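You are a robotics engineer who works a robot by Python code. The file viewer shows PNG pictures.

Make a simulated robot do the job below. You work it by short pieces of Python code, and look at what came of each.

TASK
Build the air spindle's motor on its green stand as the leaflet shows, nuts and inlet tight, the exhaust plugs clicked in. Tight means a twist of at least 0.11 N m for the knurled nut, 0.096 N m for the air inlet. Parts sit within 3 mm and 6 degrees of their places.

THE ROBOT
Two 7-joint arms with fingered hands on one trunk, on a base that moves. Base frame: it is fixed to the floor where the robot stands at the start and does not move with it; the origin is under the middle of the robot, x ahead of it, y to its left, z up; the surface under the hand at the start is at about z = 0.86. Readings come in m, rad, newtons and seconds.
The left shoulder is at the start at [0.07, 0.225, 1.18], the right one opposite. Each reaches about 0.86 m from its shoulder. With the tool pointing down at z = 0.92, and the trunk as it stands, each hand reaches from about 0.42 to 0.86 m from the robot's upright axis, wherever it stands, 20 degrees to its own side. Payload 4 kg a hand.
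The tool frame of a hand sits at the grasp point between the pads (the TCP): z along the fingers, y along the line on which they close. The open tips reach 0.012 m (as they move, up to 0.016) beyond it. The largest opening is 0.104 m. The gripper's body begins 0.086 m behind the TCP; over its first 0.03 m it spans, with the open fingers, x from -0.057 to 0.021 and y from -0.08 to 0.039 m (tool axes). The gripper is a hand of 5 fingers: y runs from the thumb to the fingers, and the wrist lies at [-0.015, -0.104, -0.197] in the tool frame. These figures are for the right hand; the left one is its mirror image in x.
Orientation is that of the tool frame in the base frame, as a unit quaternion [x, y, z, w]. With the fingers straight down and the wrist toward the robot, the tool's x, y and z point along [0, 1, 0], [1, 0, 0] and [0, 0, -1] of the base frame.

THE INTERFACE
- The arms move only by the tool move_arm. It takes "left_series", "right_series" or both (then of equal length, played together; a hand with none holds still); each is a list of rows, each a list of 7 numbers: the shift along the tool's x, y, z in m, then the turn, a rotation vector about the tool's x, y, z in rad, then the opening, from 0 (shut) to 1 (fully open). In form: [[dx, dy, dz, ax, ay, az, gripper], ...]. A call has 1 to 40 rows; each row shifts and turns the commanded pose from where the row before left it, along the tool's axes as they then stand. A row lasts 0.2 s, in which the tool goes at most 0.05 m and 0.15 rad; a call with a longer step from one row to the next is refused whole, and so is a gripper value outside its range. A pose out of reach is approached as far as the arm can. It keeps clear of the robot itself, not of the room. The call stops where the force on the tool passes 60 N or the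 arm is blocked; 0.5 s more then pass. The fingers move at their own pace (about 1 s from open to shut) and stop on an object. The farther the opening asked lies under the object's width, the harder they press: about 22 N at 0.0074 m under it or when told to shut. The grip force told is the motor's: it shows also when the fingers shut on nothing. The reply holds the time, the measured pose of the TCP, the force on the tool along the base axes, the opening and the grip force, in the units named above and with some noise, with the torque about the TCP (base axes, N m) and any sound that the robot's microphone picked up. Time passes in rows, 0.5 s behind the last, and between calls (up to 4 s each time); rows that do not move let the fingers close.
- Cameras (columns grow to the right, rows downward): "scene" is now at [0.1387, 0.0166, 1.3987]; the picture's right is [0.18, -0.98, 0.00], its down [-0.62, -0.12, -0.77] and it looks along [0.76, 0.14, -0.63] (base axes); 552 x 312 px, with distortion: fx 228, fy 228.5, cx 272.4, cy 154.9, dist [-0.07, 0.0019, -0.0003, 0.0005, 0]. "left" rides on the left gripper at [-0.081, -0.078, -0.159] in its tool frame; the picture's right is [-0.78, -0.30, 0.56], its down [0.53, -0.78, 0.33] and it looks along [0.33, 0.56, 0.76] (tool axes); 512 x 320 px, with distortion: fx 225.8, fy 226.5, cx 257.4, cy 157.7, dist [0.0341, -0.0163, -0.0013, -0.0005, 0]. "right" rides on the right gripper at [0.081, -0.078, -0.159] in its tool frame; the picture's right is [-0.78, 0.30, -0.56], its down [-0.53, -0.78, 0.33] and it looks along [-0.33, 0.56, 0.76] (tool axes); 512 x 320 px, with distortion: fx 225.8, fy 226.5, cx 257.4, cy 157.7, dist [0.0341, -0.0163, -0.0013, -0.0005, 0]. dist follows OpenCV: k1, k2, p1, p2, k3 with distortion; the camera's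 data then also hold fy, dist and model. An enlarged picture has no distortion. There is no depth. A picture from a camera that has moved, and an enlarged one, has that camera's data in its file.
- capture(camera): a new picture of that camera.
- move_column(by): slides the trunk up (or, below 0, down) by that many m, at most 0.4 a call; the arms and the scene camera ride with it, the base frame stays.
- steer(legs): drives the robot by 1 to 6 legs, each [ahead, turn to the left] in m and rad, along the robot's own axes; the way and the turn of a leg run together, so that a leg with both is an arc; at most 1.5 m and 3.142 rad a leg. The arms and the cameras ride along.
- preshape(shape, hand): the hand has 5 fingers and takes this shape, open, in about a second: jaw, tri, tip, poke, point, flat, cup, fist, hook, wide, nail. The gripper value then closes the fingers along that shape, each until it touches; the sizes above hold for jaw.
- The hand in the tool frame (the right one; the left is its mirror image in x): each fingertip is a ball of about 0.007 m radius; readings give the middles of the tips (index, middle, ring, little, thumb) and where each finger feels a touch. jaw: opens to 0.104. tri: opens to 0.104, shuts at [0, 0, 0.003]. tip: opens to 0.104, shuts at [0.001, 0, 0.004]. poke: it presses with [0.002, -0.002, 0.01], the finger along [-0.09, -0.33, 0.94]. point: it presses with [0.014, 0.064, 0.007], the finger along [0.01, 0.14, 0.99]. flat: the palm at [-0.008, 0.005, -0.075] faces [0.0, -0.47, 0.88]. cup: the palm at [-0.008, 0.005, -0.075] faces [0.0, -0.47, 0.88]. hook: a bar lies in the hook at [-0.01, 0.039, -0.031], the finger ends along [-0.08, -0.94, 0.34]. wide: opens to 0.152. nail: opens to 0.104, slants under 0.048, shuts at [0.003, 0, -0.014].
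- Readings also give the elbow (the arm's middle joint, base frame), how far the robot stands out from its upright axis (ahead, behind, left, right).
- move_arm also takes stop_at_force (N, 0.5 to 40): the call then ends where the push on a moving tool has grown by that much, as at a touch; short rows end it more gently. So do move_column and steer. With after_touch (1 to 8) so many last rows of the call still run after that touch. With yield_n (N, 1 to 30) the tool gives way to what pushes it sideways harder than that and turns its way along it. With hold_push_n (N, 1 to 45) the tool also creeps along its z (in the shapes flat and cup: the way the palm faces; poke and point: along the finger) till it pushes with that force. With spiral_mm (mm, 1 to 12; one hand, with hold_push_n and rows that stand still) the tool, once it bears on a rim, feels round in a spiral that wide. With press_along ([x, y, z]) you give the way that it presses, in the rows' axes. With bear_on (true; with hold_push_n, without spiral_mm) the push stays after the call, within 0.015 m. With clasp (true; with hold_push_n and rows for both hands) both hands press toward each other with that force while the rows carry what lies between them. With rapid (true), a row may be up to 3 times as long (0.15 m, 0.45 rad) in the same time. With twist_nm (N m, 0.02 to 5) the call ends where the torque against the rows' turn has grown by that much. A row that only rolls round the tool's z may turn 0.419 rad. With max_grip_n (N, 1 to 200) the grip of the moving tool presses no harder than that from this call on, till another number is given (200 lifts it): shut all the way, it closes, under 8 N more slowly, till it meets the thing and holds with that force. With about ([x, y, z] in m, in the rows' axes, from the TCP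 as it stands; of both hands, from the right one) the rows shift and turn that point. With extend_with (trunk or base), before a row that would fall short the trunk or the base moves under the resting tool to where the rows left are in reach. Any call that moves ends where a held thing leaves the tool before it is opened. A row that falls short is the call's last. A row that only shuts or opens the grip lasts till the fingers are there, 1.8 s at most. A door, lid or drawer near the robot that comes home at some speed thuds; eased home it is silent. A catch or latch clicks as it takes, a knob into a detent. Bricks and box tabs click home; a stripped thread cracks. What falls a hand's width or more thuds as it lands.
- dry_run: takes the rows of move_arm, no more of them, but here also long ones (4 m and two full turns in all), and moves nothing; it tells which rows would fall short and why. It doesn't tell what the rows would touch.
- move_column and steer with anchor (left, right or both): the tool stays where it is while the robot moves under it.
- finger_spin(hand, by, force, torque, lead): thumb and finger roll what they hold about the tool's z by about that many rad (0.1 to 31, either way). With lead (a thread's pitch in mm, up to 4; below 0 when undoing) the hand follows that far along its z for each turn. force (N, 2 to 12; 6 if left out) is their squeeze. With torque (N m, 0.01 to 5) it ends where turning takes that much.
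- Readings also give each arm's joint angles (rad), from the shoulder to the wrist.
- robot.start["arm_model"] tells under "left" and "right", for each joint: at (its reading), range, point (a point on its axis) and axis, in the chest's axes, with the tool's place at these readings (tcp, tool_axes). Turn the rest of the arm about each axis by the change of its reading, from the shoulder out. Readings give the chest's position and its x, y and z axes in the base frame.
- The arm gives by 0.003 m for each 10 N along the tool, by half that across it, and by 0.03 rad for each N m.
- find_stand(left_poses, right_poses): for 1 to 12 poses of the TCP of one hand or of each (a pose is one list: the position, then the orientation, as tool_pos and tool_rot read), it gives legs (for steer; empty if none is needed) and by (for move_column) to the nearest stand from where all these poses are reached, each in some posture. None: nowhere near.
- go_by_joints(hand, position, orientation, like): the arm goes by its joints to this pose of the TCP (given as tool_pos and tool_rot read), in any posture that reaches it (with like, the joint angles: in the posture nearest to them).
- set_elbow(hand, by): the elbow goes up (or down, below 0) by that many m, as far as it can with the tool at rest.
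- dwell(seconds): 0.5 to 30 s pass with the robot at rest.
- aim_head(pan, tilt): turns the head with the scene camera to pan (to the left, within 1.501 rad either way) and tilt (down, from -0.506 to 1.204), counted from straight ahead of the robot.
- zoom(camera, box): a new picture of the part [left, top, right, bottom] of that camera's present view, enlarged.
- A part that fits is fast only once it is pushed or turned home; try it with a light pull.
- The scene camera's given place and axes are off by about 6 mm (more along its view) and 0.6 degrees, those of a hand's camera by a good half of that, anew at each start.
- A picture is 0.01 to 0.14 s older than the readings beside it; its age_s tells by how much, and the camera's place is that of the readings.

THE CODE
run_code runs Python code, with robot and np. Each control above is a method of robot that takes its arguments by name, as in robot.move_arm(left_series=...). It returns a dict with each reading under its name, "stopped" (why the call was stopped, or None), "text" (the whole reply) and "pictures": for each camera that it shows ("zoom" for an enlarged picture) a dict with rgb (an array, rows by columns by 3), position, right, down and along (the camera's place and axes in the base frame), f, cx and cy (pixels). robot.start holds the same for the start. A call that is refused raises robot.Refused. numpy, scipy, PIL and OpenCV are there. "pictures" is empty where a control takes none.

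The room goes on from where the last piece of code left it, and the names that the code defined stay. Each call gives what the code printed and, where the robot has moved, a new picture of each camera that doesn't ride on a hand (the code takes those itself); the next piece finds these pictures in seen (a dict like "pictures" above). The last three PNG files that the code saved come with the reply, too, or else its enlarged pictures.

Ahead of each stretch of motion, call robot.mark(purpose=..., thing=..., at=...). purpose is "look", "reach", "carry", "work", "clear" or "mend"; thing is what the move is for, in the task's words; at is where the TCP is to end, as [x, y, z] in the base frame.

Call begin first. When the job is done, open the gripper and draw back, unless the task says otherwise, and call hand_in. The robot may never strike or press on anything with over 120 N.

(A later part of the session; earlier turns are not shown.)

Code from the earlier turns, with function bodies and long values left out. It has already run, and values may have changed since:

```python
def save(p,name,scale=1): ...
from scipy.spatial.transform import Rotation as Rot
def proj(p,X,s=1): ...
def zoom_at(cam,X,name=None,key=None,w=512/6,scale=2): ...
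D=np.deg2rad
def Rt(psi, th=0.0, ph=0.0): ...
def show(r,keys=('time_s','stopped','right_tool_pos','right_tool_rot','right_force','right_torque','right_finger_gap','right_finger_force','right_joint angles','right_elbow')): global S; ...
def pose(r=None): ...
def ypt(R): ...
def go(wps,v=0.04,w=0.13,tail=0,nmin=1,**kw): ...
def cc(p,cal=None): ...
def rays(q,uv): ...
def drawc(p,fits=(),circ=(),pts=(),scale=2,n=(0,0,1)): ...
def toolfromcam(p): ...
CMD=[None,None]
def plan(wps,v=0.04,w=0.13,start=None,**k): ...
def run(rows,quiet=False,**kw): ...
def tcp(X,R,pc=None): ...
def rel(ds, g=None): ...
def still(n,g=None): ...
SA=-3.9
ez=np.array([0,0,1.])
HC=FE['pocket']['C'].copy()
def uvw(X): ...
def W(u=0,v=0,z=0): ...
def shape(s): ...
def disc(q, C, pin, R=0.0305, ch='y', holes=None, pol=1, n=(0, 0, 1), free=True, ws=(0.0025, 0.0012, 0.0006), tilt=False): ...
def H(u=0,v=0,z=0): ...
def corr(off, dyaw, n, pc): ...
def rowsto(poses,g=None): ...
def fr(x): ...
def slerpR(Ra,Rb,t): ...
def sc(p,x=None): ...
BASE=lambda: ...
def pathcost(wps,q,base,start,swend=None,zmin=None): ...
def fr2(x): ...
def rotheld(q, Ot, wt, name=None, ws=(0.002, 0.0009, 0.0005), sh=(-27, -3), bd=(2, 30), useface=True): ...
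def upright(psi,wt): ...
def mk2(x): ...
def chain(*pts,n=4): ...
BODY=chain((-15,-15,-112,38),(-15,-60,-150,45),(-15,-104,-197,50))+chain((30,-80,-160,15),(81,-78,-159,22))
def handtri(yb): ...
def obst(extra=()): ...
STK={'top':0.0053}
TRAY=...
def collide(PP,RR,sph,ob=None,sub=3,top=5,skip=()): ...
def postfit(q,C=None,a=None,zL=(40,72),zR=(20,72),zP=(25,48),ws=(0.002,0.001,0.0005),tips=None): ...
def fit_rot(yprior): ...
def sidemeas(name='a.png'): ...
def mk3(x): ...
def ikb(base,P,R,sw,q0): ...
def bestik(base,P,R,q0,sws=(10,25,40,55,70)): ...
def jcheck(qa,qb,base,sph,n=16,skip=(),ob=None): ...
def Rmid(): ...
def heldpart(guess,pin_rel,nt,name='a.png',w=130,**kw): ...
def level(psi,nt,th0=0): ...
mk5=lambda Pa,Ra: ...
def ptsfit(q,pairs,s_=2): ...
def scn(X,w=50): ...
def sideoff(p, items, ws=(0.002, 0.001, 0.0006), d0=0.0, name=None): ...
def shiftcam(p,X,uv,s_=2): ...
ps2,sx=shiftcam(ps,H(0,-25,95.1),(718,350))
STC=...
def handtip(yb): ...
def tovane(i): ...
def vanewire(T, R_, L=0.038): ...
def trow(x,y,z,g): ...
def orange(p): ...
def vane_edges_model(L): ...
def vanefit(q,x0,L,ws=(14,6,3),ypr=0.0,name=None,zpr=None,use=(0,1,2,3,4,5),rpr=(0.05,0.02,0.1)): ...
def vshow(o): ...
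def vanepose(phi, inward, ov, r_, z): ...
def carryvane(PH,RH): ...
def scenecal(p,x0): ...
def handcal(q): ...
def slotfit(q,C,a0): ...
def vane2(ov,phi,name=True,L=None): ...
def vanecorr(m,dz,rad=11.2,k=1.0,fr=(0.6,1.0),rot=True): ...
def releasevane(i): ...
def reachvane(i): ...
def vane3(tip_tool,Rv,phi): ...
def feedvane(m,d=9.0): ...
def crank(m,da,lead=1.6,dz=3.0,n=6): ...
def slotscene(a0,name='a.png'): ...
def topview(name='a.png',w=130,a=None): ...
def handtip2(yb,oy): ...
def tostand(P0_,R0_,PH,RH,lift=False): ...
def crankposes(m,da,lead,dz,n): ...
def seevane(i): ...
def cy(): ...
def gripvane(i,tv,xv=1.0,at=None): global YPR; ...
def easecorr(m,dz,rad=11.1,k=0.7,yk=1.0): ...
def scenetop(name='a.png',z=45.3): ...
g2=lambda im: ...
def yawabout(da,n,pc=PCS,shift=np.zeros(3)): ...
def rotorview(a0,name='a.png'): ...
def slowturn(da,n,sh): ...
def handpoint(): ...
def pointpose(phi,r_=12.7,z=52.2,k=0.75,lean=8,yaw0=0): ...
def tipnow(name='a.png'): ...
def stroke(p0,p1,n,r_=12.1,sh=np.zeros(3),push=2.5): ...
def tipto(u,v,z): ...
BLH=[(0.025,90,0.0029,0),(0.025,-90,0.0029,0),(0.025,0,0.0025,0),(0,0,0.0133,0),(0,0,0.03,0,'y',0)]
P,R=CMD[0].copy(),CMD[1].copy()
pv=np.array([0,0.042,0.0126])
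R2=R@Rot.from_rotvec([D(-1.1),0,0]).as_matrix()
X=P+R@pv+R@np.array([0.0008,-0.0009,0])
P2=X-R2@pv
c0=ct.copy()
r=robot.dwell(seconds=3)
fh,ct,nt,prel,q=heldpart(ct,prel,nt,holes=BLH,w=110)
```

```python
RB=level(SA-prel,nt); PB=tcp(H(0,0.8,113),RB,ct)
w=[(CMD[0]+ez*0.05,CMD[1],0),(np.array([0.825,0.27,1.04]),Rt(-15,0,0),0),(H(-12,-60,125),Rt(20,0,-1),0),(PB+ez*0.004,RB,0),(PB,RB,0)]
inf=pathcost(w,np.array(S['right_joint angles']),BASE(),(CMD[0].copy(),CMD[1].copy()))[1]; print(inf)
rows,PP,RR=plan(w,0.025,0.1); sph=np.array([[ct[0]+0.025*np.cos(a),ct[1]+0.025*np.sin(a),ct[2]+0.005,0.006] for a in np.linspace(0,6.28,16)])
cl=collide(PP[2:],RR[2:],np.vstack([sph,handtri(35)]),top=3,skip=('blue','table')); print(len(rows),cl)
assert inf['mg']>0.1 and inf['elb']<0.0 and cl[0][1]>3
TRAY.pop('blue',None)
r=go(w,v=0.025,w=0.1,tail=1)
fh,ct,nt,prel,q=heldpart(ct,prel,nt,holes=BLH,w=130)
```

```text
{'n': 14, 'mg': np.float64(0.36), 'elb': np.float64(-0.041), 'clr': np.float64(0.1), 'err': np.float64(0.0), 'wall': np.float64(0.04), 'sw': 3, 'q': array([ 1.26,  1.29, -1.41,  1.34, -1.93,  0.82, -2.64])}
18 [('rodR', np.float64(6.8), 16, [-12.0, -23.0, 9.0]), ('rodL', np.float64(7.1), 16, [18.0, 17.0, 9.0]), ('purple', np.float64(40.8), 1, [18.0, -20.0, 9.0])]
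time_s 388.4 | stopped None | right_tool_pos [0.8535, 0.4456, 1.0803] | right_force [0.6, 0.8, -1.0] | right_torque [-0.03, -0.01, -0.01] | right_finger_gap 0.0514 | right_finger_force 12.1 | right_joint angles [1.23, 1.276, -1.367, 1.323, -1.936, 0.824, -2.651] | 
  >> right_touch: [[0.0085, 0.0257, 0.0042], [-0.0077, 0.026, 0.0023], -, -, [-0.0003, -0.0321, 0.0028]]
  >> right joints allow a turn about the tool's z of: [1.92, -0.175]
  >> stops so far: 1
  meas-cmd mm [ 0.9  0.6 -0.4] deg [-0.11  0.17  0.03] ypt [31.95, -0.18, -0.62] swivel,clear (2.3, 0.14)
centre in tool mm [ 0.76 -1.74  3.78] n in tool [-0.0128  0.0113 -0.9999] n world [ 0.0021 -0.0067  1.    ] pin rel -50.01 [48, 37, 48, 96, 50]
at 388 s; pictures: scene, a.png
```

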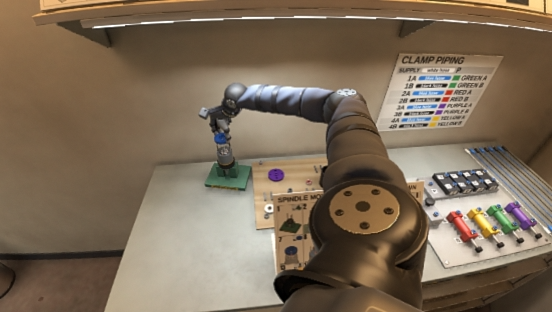

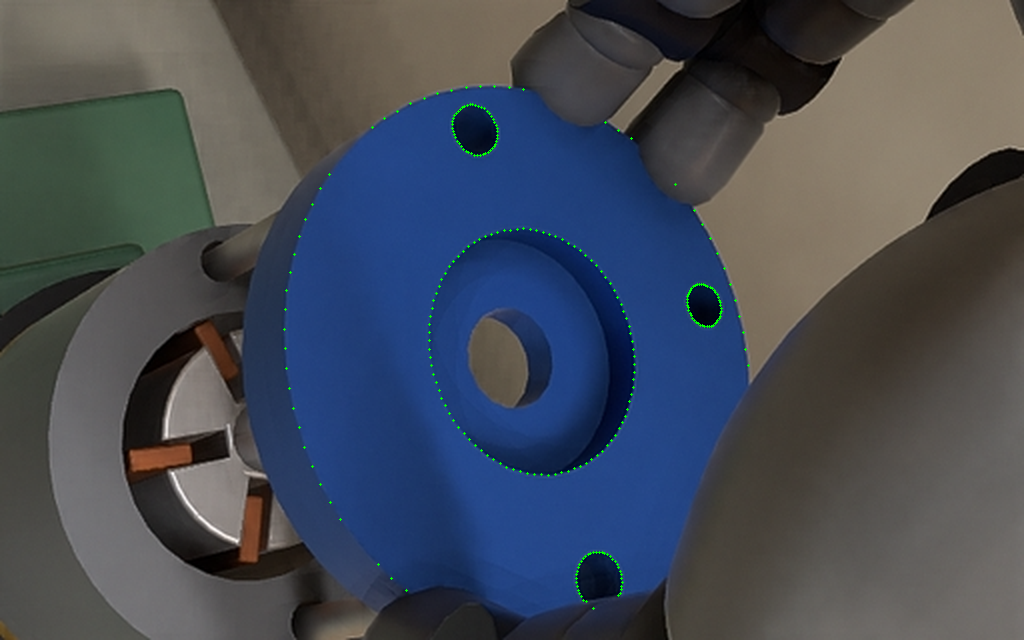

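```python
def platerel(holes,stand=None,R_=0.03,th=0.010,name='a.png',zc=80,w=130):
    global fh,ct,nt,prel
    P,R=pose(); q=zoom_at('right',(P+R@ct+H(0,0,45))/2,w=w); Pq,Rq=toolfromcam(q); psi=ypt(Rq)[0]
    fh=disc(q,Pq+Rq@ct,psi+prel,n=Rq@nt,tilt=True,holes=holes); ct=Rq.T@(fh['C']-Pq); nt=Rq.T@fh['n']; prel=fh['pin']-psi
    fs=disc(q,HC+W(0,1,0),SA,holes=stand or [STC[0],STC[2],STC[3],STC[4]],ws=(0.003,0.0015,0.0007,0.0005))
    Bt=fh['C']-fh['n']*th; o=uvw(Bt-fs['C'])*1e3
    print('hand cam: bottom centre',o.round(2),'yaw %.2f'%(fh['pin']-fs['pin']),'n',uvw(fh['n']).round(4),'| stand',(uvw(fs['C']-HC)*1e3).round(2),round(fs['pin'],2),fs['cnt'],fh['cnt'])
    p=scn(H(0,0,zc),44); xs,e=scenecal(p,sx); ps=sc(p,xs); Bs=HC+(Bt-fs['C'])
    B=drawc(ps,circ=[(Bs,R_),(Bs+fh['n']*th,R_)],pts=[H(0,25,95.1),H(0,-25,95.1)])
    so=sideoff(ps,[[(Bs,(1,th*1e3-1),R_)],[(H(0,25,0),(50,90),0.0025),(H(0,-25,0),(50,90),0.0025)]]); print('scene side offsets (plate, rods)',so,'e %.2f'%e)
    save({'rgb':g2(np.hstack([drawc(q,[fh,fs])[:630],B[:630,200:900]]))},name); return o,fh['pin']-fs['pin'],fh['n'],q,fs
o,dy_,n_,q,fs=platerel(BLH)
```

```text
hand cam: bottom centre [  1.02  -0.88 101.39] yaw -0.54 n [ 0.0043 -0.006   1.    ] | stand [-1.6  -0.49  0.73] -17.59 [55, 29, 28, 51] [48, 36, 48, 96, 50]
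scene side offsets (plate, rods) ([(np.float64(0.58), [8], 0.13), (np.float64(-0.15), [52, 62], 0.46)], array([-0.42,  0.91,  0.  ])) e 0.42
at 388 s; pictures: a.png
```

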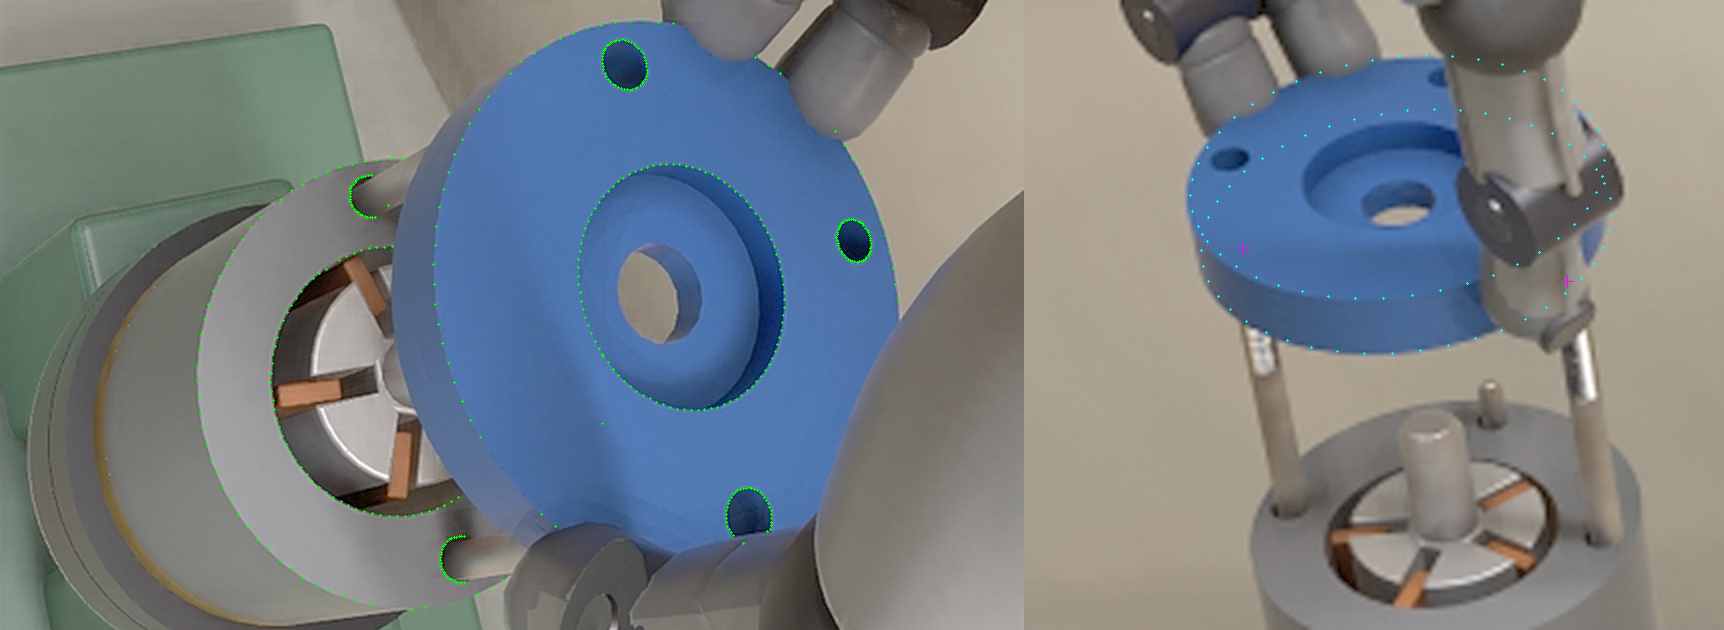

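```python
robot.mark(purpose='carry',thing='blue plate',at=[float(x) for x in H(0,0,59)])
P1,R1=corr((0.45,-0.3),-0.5,n_,ct+np.array([0,0,0.010]))
r=run(rowsto([(P1-ez*z*1e-3,R1) for z in(2,4.5,6.5,8.5,11,15,20,25,30)]),stop_at_force=3)
o,dy_,n_,q,fs=platerel(BLH,zc=62)
```

```text
time_s 391.0 | stopped stopped in row 9 (right hand): the force on the tool changed by as much as was asked; the commanded pose now lies on the row's line, as far along as the tool got | right_tool_pos [0.8521, 0.4448, 1.0509] | right_force [0.3, 0.6, 0.6] | right_torque [-0.01, 0.01, 0.01] | right_finger_gap 0.0515 | right_finger_force 11.7 | right_joint angles [1.182, 1.258, -1.384, 1.306, -1.963, 0.763, -2.632] | 
  >> right_touch: [[0.0082, 0.0269, 0.0043], [-0.007, 0.0257, 0.0041], -, -, [-0.0003, -0.0325, 0.0028]]
  >> right joints allow a turn about the tool's z of: [1.92, -0.175]
  >> stops so far: 1
  >> stopped in row 9 (right hand): the force on the tool changed by as much as was asked; the commanded pose now lies on the row's line, as far along as the tool got
  meas-cmd mm [-0.4 -0.9  0.3] deg [-0.31 -0.2   0.08] ypt [32.52, -0.95, -0.65] swivel,clear (4.6, 0.134)
hand cam: bottom centre [ 0.25 -1.09 74.5 ] yaw 2.97 n [-0.0028 -0.0025  1.    ] | stand [-0.97  1.04 -1.4 ] -20.32 [31, 1, 4, 42] [18, 11, 48, 96, 43]
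scene side offsets (plate, rods) ([(np.float64(-0.35), [9], 0.13), (np.float64(-0.58), [11, 38], 0.41)], array([-0.42,  0.91,  0.  ])) e 0.31
at 391 s; pictures: scene, a.png
```

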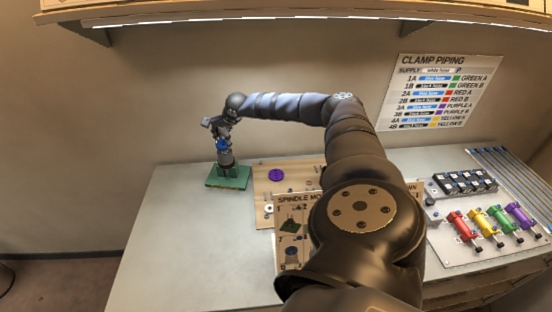

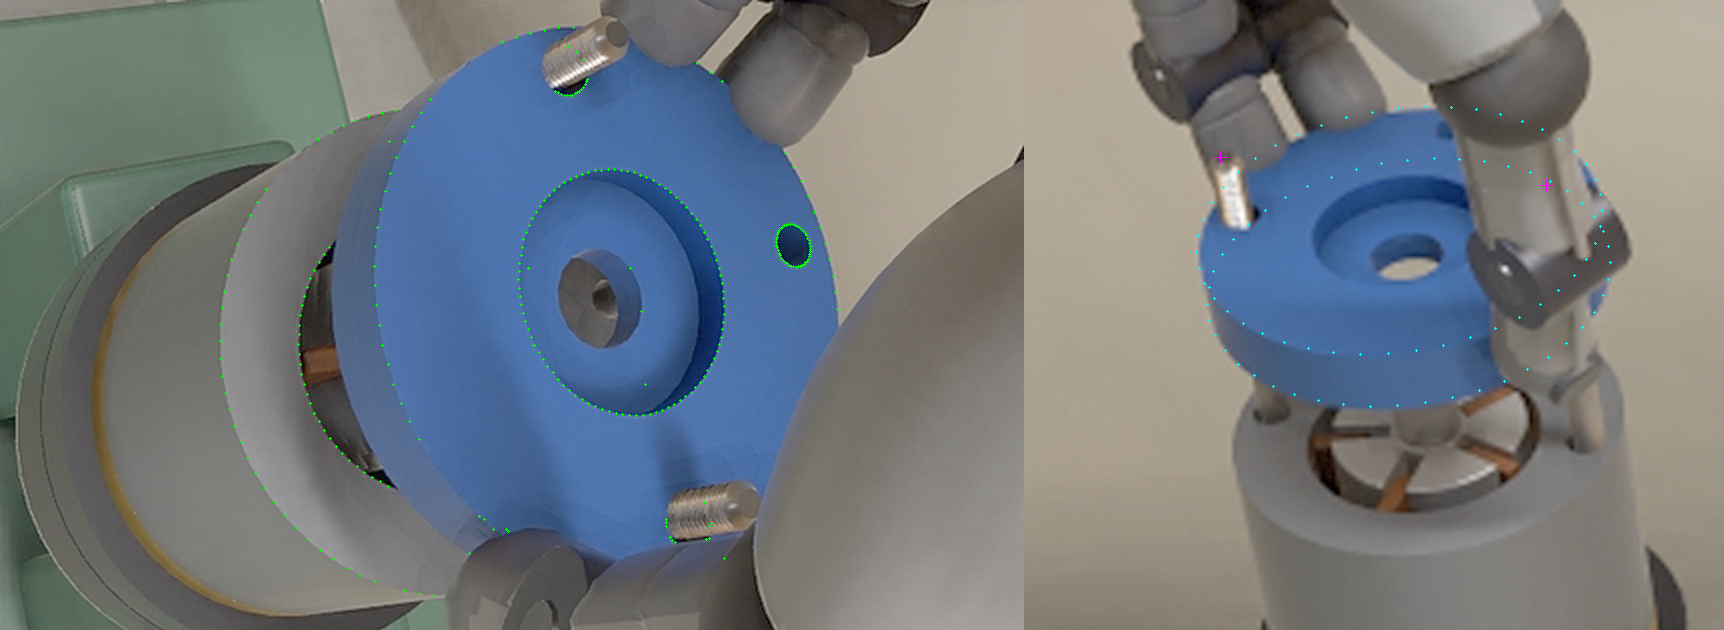

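```python
r=run(rel([W(0,0.3,-2),W(0,0.2,-3),W(0,0,-3),W(0,0,-3),W(0,0,-3),W(0,0,-3),W(0,0,-3),W(0,0,-3),W(0,0,-2.5),W(0,0,-2),W(0,0,-1.5)]),stop_at_force=4.5)
print((uvw(pose()[0]+pose()[1]@ct-HC)*1e3))
def look(z=55,w=130,ws_=44,name='a.png'):
    q=zoom_at('right',H(0,0,z),w=w); p=scn(H(0,0,z),ws_); ps=sc(p,sx)
    save({'rgb':g2(np.hstack([drawc(q)[:630],drawc(ps)[:630,200:900]]))},name); return q,ps
q,ps=look()
```

```text
time_s 392.1 | stopped stopped in row 3 (right hand): the force on the tool changed by as much as was asked; the commanded pose now lies on the row's line, as far along as the tool got | right_tool_pos [0.8534, 0.445, 1.0513] | right_force [1.3, 0.7, -1.0] | right_torque [-0.04, 0.0, -0.02] | right_finger_gap 0.0515 | right_finger_force 12.7 | right_joint angles [1.178, 1.257, -1.382, 1.304, -1.965, 0.761, -2.628] | 
  >> right_touch: [[0.0084, 0.0278, 0.0037], [-0.0071, 0.0258, 0.0043], -, -, [-0.0004, -0.0317, 0.0029]]
  >> right joints allow a turn about the tool's z of: [1.92, -0.175]
  >> stops so far: 1
  >> stopped in row 3 (right hand): the force on the tool changed by as much as was asked; the commanded pose now lies on the row's line, as far along as the tool got
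  meas-cmd mm [ 0.7 -1.2 29.4] deg [-0.31 -0.2   0.08] ypt [32.52, -0.95, -0.65] swivel,clear (4.6, 0.133)
[ 1.1064  1.1909 83.6339]
at 392 s; pictures: scene, a.png
```

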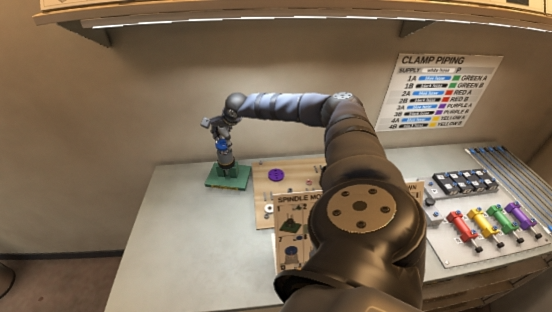

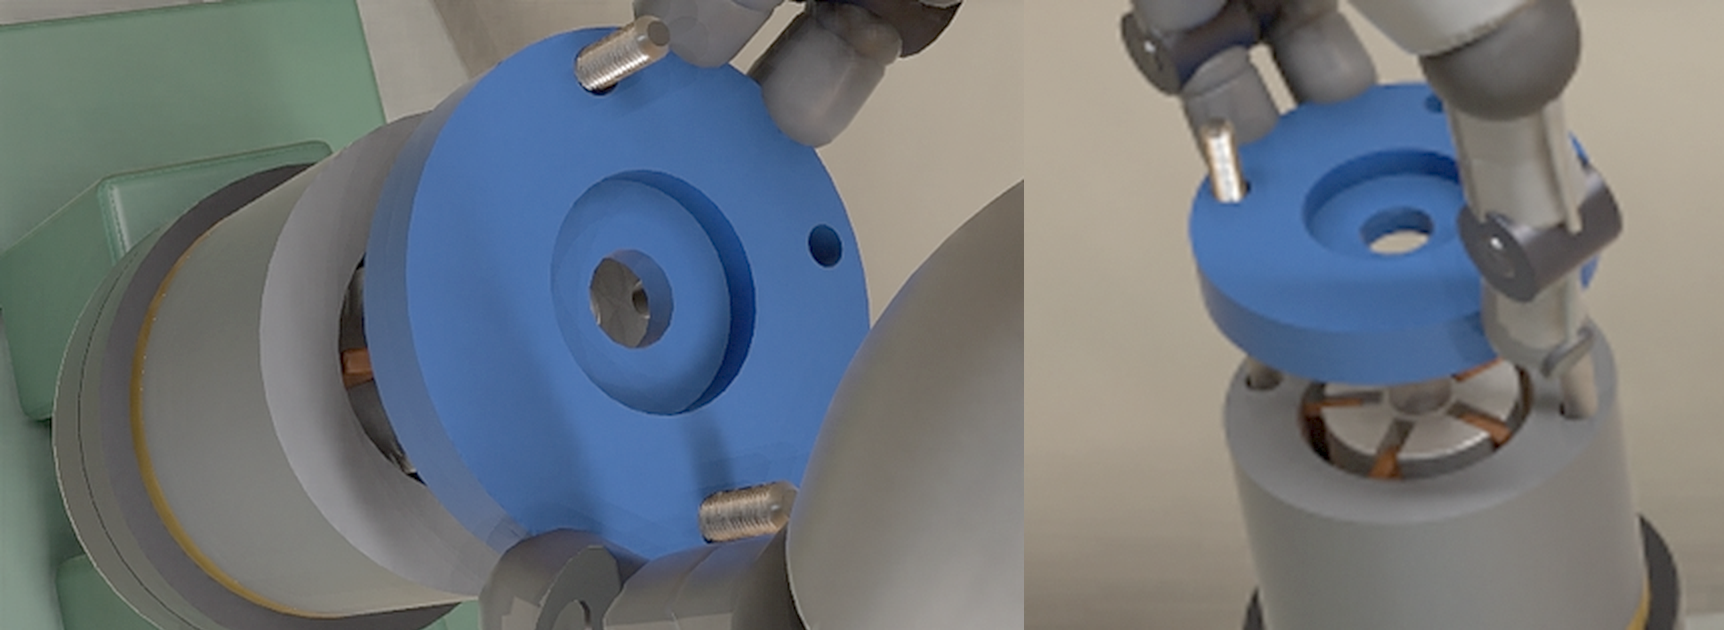

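```python
P,R=pose(); q=zoom_at('right',P+R@ct,w=100); Pq,Rq=toolfromcam(q); psi=ypt(Rq)[0]
fh=disc(q,Pq+Rq@ct,psi+prel,n=Rq@nt,tilt=True,holes=[BLH[2],BLH[3],BLH[4]]); print(fh['cnt'],uvw(fh['n']),fh['pin'],uvw(fh['C']-HC)*1e3)
ims=[]
for sg in(1,-1):
    hc=fh['C']+0.025*np.array([np.cos(D(fh['pin']+90*sg)),np.sin(D(fh['pin']+90*sg)),0]); hc[2]-=(hc-fh['C'])@fh['n']
    qz=zoom_at('right',hc+ez*0.004,w=85.4); im=g2(drawc(qz,circ=[(hc,0.0029),(hc+ez*(0.0951+HC[2]-hc[2]),0.0015),(hc+ez*(0.0936+HC[2]-hc[2]),0.0022)],scale=4))
    c=proj(cc(qz),hc+ez*0.005,4).astype(int); c=np.clip(c,[350,280],[im.shape[1]-350,im.shape[0]-280]); ims.append(im[c[1]-280:c[1]+280,c[0]-350:c[0]+350])
save({'rgb':np.hstack(ims)},'a.png')
r=robot.dwell(seconds=0.6); print(r['right_mean force'])
```

```text
[48, 96, 44] [-0.0003 -0.0025  1.    ] -17.39481071221879 [-1.7642 -1.5664 82.5861]
[0.1, 0.53, -0.38]
at 393 s; pictures: scene, a.png
```

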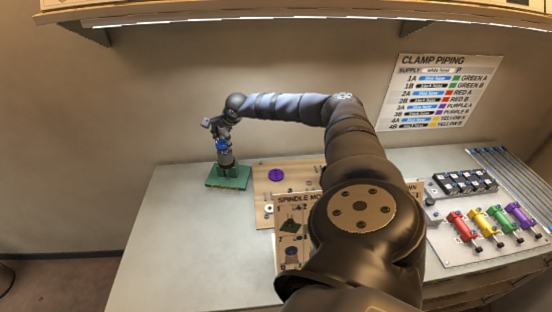

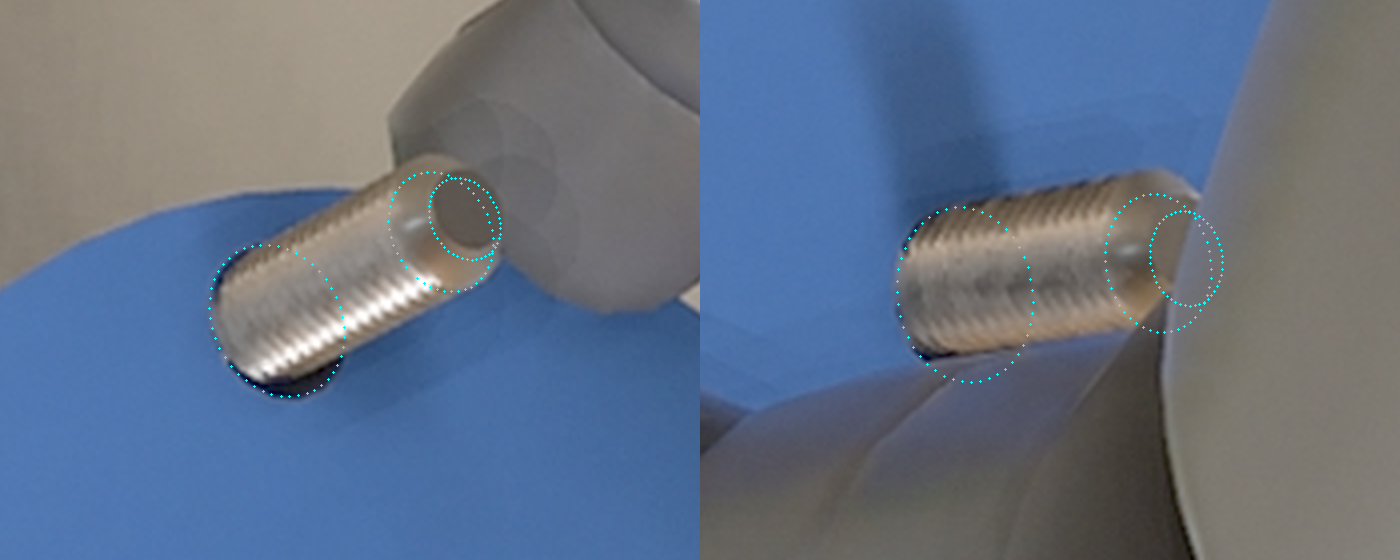

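```python
r=run(rel([W(-0.5,0.6,0),W(0,0,-1.5),W(0,0,-2.5),W(0,0,-3),W(0,0,-3),W(0,0,-3),W(0,0,-3),W(0,0,-3),W(0,0,-3),W(0,0,-3),W(0,0,-2.5),W(0,0,-2),W(0,0,-1.5)]),stop_at_force=4.5)
print((uvw(pose()[0]+pose()[1]@ct-HC)*1e3))
q,ps=look()
```

```text
time_s 396.1 | stopped stopped in row 13 (right hand): the force on the tool changed by as much as was asked; the commanded pose now lies on the row's line, as far along as the tool got | right_tool_pos [0.853, 0.4451, 1.0231] | right_force [1.1, -0.2, 0.8] | right_torque [-0.03, -0.03, -0.01] | right_finger_gap 0.0484 | right_finger_force 11.9 | right_joint angles [1.129, 1.23, -1.395, 1.265, -1.981, 0.698, -2.613] | 
  >> right_touch: [[0.0081, 0.0266, 0.0037], [-0.0079, 0.0261, 0.0029], -, -, [0.0002, -0.0306, 0.0029]]
  >> right joints allow a turn about the tool's z of: [1.92, -0.175]
  >> stops so far: 1
  >> stopped in row 13 (right hand): the force on the tool changed by as much as was asked; the commanded pose now lies on the row's line, as far along as the tool got
  meas-cmd mm [ 0.6 -1.8  2.8] deg [-0.21 -0.25  0.08] ypt [32.52, -0.89, -0.75] swivel,clear (6.7, 0.125)
[ 0.6963  1.1727 55.4323]
at 396 s; pictures: scene, a.png
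```

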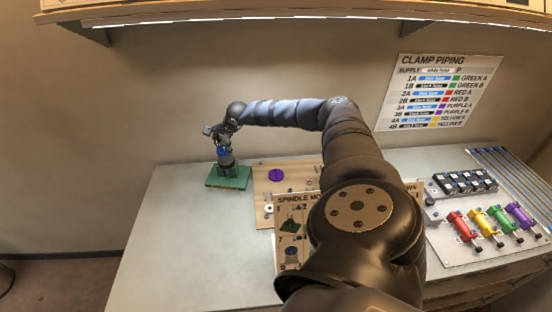

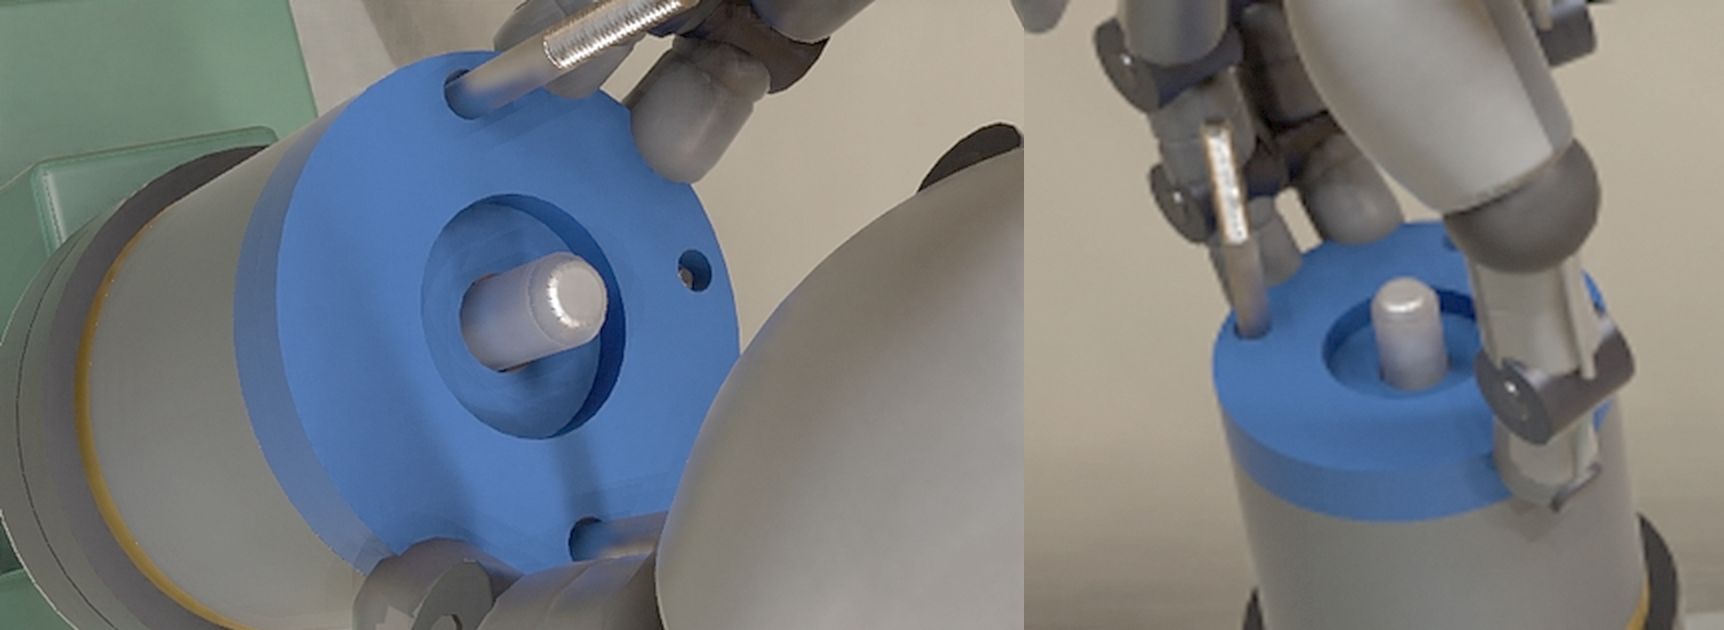

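```python
STK['top']=0.0553
robot.mark(purpose='clear',thing='blue plate',at=[float(x) for x in H(0,0,135)])
R1=Rt(18); P1=H(-1,0.8,135)
r=run(still(1,0.068)+rel([[0,0,z] for z in(0.006,0.016,0.024)],0.068))
r=go([(P1,R1,0.068)])
r=shape('tip')
robot.mark(purpose='mend',thing='rotor shaft (turn it so the bore pushes the vanes back)',at=[float(x) for x in H(0,0,66)])
r=run(still(1,0.016))
R1=Rt(14); P1=H(-0.3,0.8,80)-R1@np.array([0.0005,0,0])
r=go([(P1+ez*0.02,R1,0.016),(P1,R1,0.016)],tail=1); print(r['right_fingertips'])
BLS=[(0.025,90,0.0029,0.0553),(0.025,-90,0.0029,0.0553),(0.025,0,0.0025,0.0553),(0,0,0.0133,0.0553),(0,0,0.03,0.0553,'y',0)]
def shaftrel(name='a.png'):
    q=zoom_at('right',H(0,0,60),w=100); fs=disc(q,HC+W(0,0.7,0),SA,holes=BLS,ws=(0.003,0.0015,0.0007,0.0005)); Pq,Rq=toolfromcam(q)
    top=fs['C']+ez*0.0655; t=Rq.T@(top-Pq)*1e3; print('axis at 65.5 in tool',t.round(2),fs['cnt'],(uvw(fs['C']-HC)*1e3).round(2))
    ps=sc(scn(H(0,0,62),30),sx)
    save({'rgb':g2(np.hstack([drawc(q,[fs],circ=[(top,0.0036),(top-ez*0.003,0.005)])[:630],drawc(ps)[:630,200:900]]))},name); return t,q,fs
t,q,fs=shaftrel()
```

```text
time_s 398.3 | stopped None | right_tool_pos [0.8528, 0.447, 1.0689] | right_force [0.6, 0.2, -0.5] | right_torque [0.01, 0.01, -0.01] | right_finger_gap 0.0681 | right_finger_force 0.0 | right_joint angles [1.197, 1.267, -1.356, 1.323, -1.962, 0.806, -2.641] | 
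  >> right joints allow a turn about the tool's z of: [1.92, -0.175]
  >> stops so far: 1
  meas-cmd mm [ 0.4  0.1 -0.2] deg [-0.31 -0.2   0.08] ypt [32.52, -0.95, -0.65] swivel,clear (2.8, 0.135)
time_s 399.3 | stopped None | right_tool_pos [0.8504, 0.4447, 1.0987] | right_force [0.1, 0.8, -0.2] | right_torque [-0.02, 0.03, -0.01] | right_finger_gap 0.0681 | right_finger_force 0.1 | right_joint angles [1.251, 1.264, -1.333, 1.395, -2.121, 1.005, -2.302] | 
  >> right joints allow a turn about the tool's z of: [1.745, -0.349]
  >> stops so far: 1
  meas-cmd mm [ 0.6 -0.4 -0.3] deg [ 0.21 -0.29 -0.18] ypt [17.82, 0.11, -0.35] swivel,clear (-0.4, 0.14)
time_s 400.2 | stopped None | right_tool_pos [0.8501, 0.445, 1.0987] | right_force [-0.2, 0.0, -0.4] | right_finger_gap 0.099 | 
  >> stops so far: 1
[[0.0005, 0.0576, 0.0024], [-0.0089, -0.0043, -0.044], [-0.0242, -0.0078, -0.0554], [-0.0367, -0.0082, -0.062], [0.0007, -0.0594, 0.0016]]
time_s 402.5 | stopped None | right_tool_pos [0.8502, 0.4449, 1.0986] | right_force [0.6, 0.2, 0.5] | right_torque [0.02, -0.01, -0.01] | right_finger_gap 0.0151 | right_finger_force 0.0 | right_joint angles [1.251, 1.264, -1.333, 1.395, -2.121, 1.005, -2.304] | 
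  >> right_mean force: [-0.05, -0.01, 0.17]
  >> right joints allow a turn about the tool's z of: [1.745, -0.349]
  >> stops so far: 1
  meas-cmd mm [ 0.4 -0.2 -0.4] deg [ 0.21 -0.29 -0.02] ypt [17.98, 0.11, -0.35] swivel,clear (-0.4, 0.14)
time_s 403.6 | stopped None | right_tool_pos [0.8498, 0.4461, 1.0433] | right_force [-1.2, -0.7, -0.6] | right_torque [0.0, -0.01, -0.03] | right_finger_gap 0.0162 | right_finger_force 0.1 | right_joint angles [1.162, 1.215, -1.367, 1.344, -2.208, 0.939, -2.159] | 
  >> right joints allow a turn about the tool's z of: [1.571, -0.349]
  >> stops so far: 1
  meas-cmd mm [-0.8  1.7 -0.7] deg [-0.3  -0.2  -0.03] ypt [13.97, -0.34, -0.12] swivel,clear (3.5, 0.128)
[[0.0007, 0.0135, 0.0044], [-0.0097, -0.0042, -0.0473], [-0.0254, -0.0072, -0.0551], [-0.0358, -0.009, -0.062], [-0.0007, -0.016, 0.0028]]
axis at 65.5 in tool [ 0.58  1.36 14.02] [31, 1, 0, 69, 52] [-1.18 -0.61 -0.33]
at 404 s; pictures: scene, a.png
```

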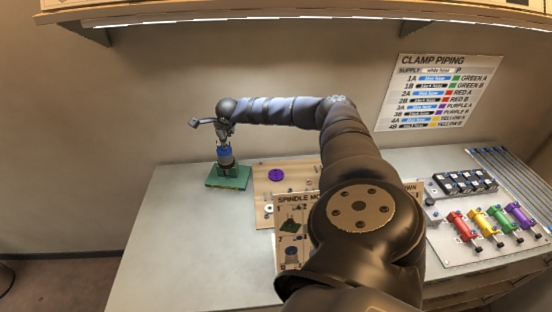

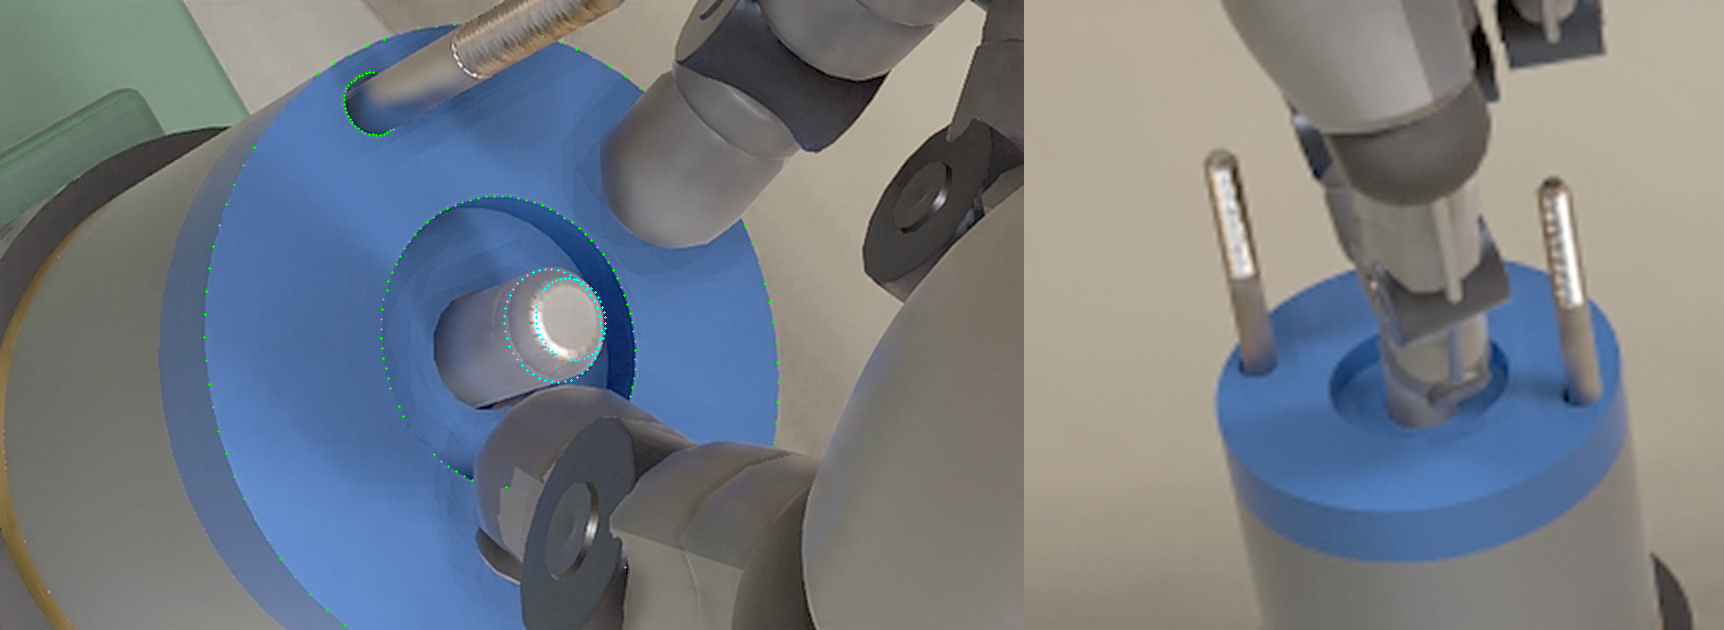

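```python
P,R=CMD[0].copy(),CMD[1].copy(); pv=np.array([0.0004,0.0001,0.0035])
X=P+R@pv+R@np.array([0.7*(t[0]-0.4),0.7*(t[1]-0.1),0])*1e-3; R2=R@Rot.from_rotvec([D(-5),0,0]).as_matrix(); dz=t[2]-3.5+2.0
poses=[]
for tr,z in((0.5,0.3),(1,0.6),(1,0.8),(1,0.92),(1,1.05)):
    R_=slerpR(R,R2,tr); poses.append((X-ez*dz*z*1e-3-R_@pv,R_))
print(collide([p for p,_ in poses],[r_ for _,r_ in poses],handtip(14),top=2,skip=('housing','pin')))
r=run(rowsto(poses,0.014),stop_at_force=2.5); print(r['right_fingertips'])
t,q,fs=shaftrel(); Pq,Rq=toolfromcam(q); print('tips over the stand',[(uvw(Pq+Rq@np.array(r['right_fingertips'][k])-fs['C'])*1e3).round(1) for k in(0,4)], 'axis at 63',Rq.T@(fs['C']+ez*0.063-Pq)*1e3)
```

```text
[('rodL', np.float64(6.7), 4, [6.0, 27.0, -29.0]), ('rodR', np.float64(7.0), 4, [-26.0, -4.0, -43.0])]
time_s 405.2 | stopped stopped in row 5 (right hand): the force on the tool changed by as much as was asked; the commanded pose now lies on the row's line, as far along as the tool got | right_tool_pos [0.8506, 0.4442, 1.0347] | right_force [0.4, 0.9, 1.4] | right_torque [0.0, 0.03, -0.02] | right_finger_gap 0.0146 | right_finger_force 0.0 | right_joint angles [1.117, 1.239, -1.375, 1.403, -2.346, 0.874, -2.026] | 
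  >> right_touch: [-, -, -, -, [0.0025, -0.0178, 0.0115]]
  >> right joints allow a turn about the tool's z of: [1.745, -0.524]
  >> stops so far: 1
  >> stopped in row 5 (right hand): the force on the tool changed by as much as was asked; the commanded pose now lies on the row's line, as far along as the tool got
  meas-cmd mm [-0.3 -1.1  4.1] deg [ 0.05  0.25 -0.09] ypt [13.9, -0.02, -4.81] swivel,clear (5.4, 0.125)
[[0.0004, 0.0139, 0.0035], [-0.0097, -0.0042, -0.0473], [-0.0254, -0.0072, -0.0551], [-0.0363, -0.0085, -0.0613], [-0.0001, -0.0145, 0.0032]]
axis at 65.5 in tool [1.25 0.6  5.58] [31, 0, 4, 66, 52] [-2.46  1.45  0.54]
tips over the stand [array([11.6,  6.1, 68.7]), array([-12.3,  -9.1,  66.6])] axis at 63 [1.2481 0.3877 8.0711]
at 405 s; pictures: scene, a.png
```

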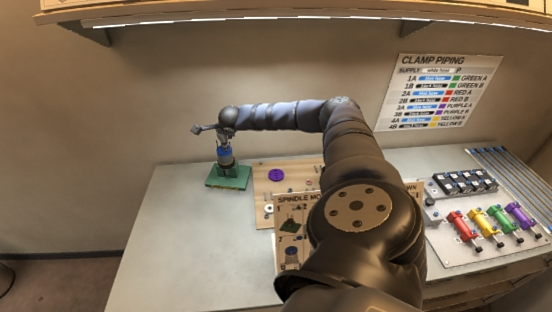

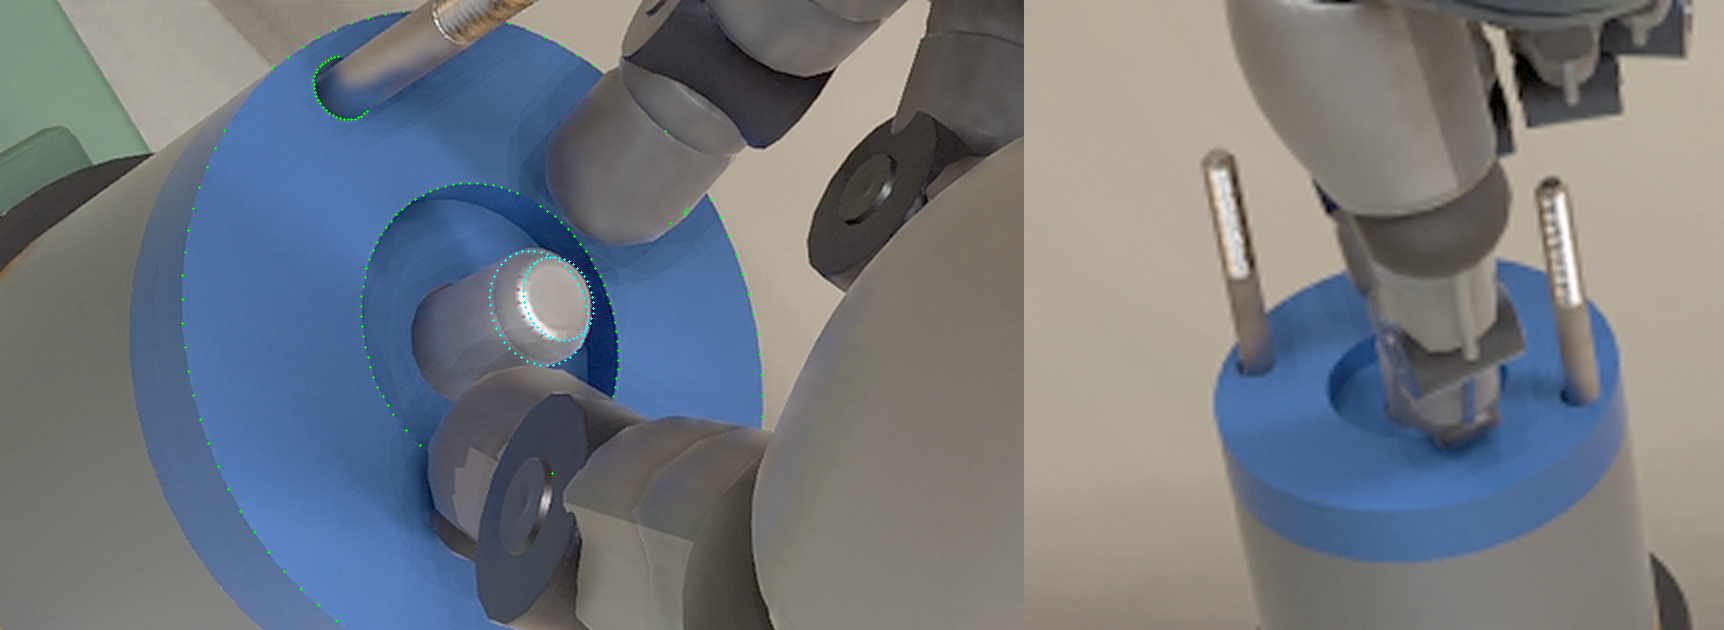

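```python
R1=Rt(24,0,2); P1=H(-2,0.8,130)
r=go([(CMD[0]+ez*0.03,CMD[1],0.014),(P1,R1,0.014)])
r=shape('nail')
r=run(still(1,0.016)+still(1,0.016)); print(r['right_fingertips'])
P,R=pose()
q=zoom_at('right',P+R@np.array([0,0,-0.02]),w=150); ps=sc(scn(P+R@np.array([0,0,-0.025]),50),sx)
pts=[P+R@np.array(x) for x in r['right_fingertips']]
Pq,Rq=toolfromcam(q)
save({'rgb':g2(np.hstack([drawc(q,pts=[Pq+Rq@np.array(x) for x in r['right_fingertips']])[:630],drawc(ps,pts=pts)[:630,200:900]]))},'a.png')
```

```text
time_s 406.4 | stopped None | right_tool_pos [0.8503, 0.4427, 1.0931] | right_force [0.3, -0.4, 0.5] | right_torque [-0.01, 0.05, -0.02] | right_finger_gap 0.0143 | right_finger_force 0.0 | right_joint angles [1.237, 1.26, -1.316, 1.344, -2.014, 0.969, -2.492] | 
  >> right joints allow a turn about the tool's z of: [1.745, -0.175]
  >> stops so far: 1
  meas-cmd mm [ 1.4 -2.7 -0.9] deg [ 0.06 -0.25  0.08] ypt [24.08, -0.04, 1.75] swivel,clear (-0.6, 0.141)
time_s 407.3 | stopped None | right_tool_pos [0.8493, 0.4433, 1.0941] | right_force [-1.0, -0.3, 0.5] | right_finger_gap 0.096 | 
  >> stops so far: 1
[[-0.0001, 0.0557, 0.0033], [-0.0097, -0.0042, -0.0473], [-0.0254, -0.0072, -0.0551], [-0.0363, -0.0085, -0.0613], [0.0002, -0.0583, 0.0019]]
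time_s 410.0 | stopped None | right_tool_pos [0.8493, 0.4433, 1.0941] | right_force [-0.1, -1.1, -1.0] | right_torque [-0.03, -0.01, 0.0] | right_finger_gap 0.0161 | right_finger_force 0.0 | right_joint angles [1.236, 1.262, -1.316, 1.347, -2.016, 0.969, -2.487] | 
  >> right_mean force: [-0.18, 0.03, 0.08]
  >> right joints allow a turn about the tool's z of: [1.745, -0.175]
  >> stops so far: 1
  meas-cmd mm [-0.1 -1.2  0.4] deg [ 0.04 -0.16  0.05] ypt [24.08, -0.04, 1.75] swivel,clear (-0.5, 0.141)
[[0.0025, 0.0153, -0.0149], [-0.0097, -0.0042, -0.0473], [-0.0254, -0.0072, -0.0551], [-0.0363, -0.0082, -0.0618], [0.0031, -0.0152, -0.0152]]
at 410 s; pictures: scene, a.png
```

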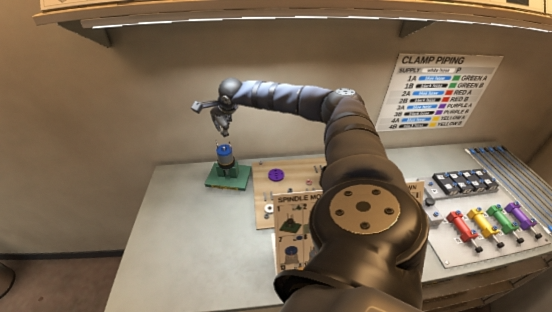

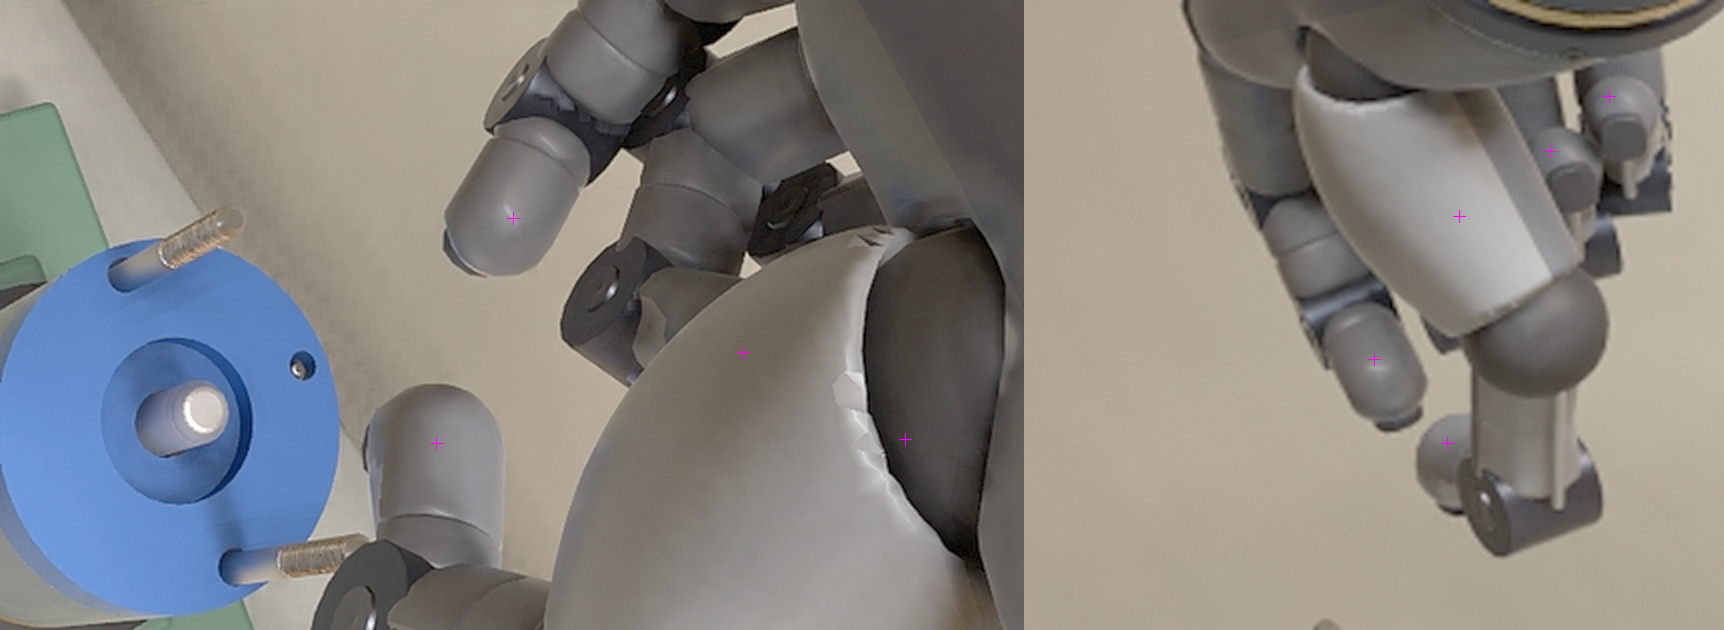

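```python
qq=cc(q); cam=Rq.T@(np.array(qq['position'])-Pq)
def onx(u,v,x):
    o_,d_=rays(qq,np.array([[(u-0.5)/2,(v-0.5)/2]])); d_=Rq.T@d_[0]; return (cam+d_*(x*1e-3-cam[0])/d_[0])*1e3
print('middle DIP',onx(600,293,-2.5),'index DIP',onx(518,80,11),'thumb IP',onx(355,612,11),'ring DIP',onx(790,210,-18),'middle PIP',onx(668,95,-2))
def handnail(yb,dx=0):
    return np.array(chain((3+dx,yb,-15,7.5),(4+dx,yb+17,-21,8.5),(7+dx/2,yb+30,-46,10),(10,30,-80,12))
      +chain((-9,32,-80,12),(-10,26,-36,9),(-10,0,-31,8.5),(-9.5,-4,-47,7.5),(-8,-3,-56,7.5))+chain((-28,30,-78,11),(-27,20,-37,8.5),(-25.5,-4,-40,8.5),(-25,-7,-55,7.5),(-25,-6,-64,7))+chain((-45,25,-72,11),(-42,15,-36,8),(-38,-12,-56,8))
      +chain((3-dx,-yb,-15,7.5),(3-dx,-yb-20,-20,9),(3-dx/2,-yb-27,-48,12),(3,-50,-75,18))+BODY)*1e-3
PN=np.array([0.0028,0,-0.015])
for d_ in(35,40,45,50,55):
    R_=Rt(SA+d_); P_=H(0,0,62.5)-R_@PN
    print(d_,[[(c[0],float(c[1]),c[3]) for c in collide([P_+ez*0.04,P_],[R_,R_],handnail(yb,dx),top=1,skip=('housing','pin'))] for yb,dx in((15,0),(12,4.5),(12,-4.5))])
```

```text
middle DIP [ -2.5      3.3674 -30.2102] index DIP [ 11.      28.4512 -20.9789] thumb IP [ 11.     -38.6345 -24.744 ] ring DIP [-18.      20.7826 -40.0949] middle PIP [ -2.      29.5943 -33.7032]
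35 [[('rodR', 1.1, [-25.0, -6.0, -48.0])], [('rodR', 1.1, [-25.0, -6.0, -48.0])], [('rodR', 1.1, [-25.0, -6.0, -48.0])]]
40 [[('rodR', 3.3, [-25.0, -6.0, -48.0])], [('rodR', 3.3, [-25.0, -6.0, -48.0])], [('rodR', 3.3, [-25.0, -6.0, -48.0])]]
45 [[('rodR', 4.7, [-10.0, -4.0, -47.0])], [('rodL', 2.3, [8.0, 20.0, -18.0])], [('rodR', 4.7, [-10.0, -4.0, -47.0])]]
50 [[('rodL', 5.4, [3.0, 19.0, -16.0])], [('rodL', 0.5, [8.0, 20.0, -18.0])], [('rodR', 5.6, [-10.0, -4.0, -47.0])]]
55 [[('rodL', 3.5, [4.0, 24.0, -18.0])], [('rodL', -1.4, [8.0, 20.0, -18.0])], [('rodR', 6.6, [-10.0, -4.0, -47.0])]]
at 410 s; pictures: none, as the robot has not moved
```

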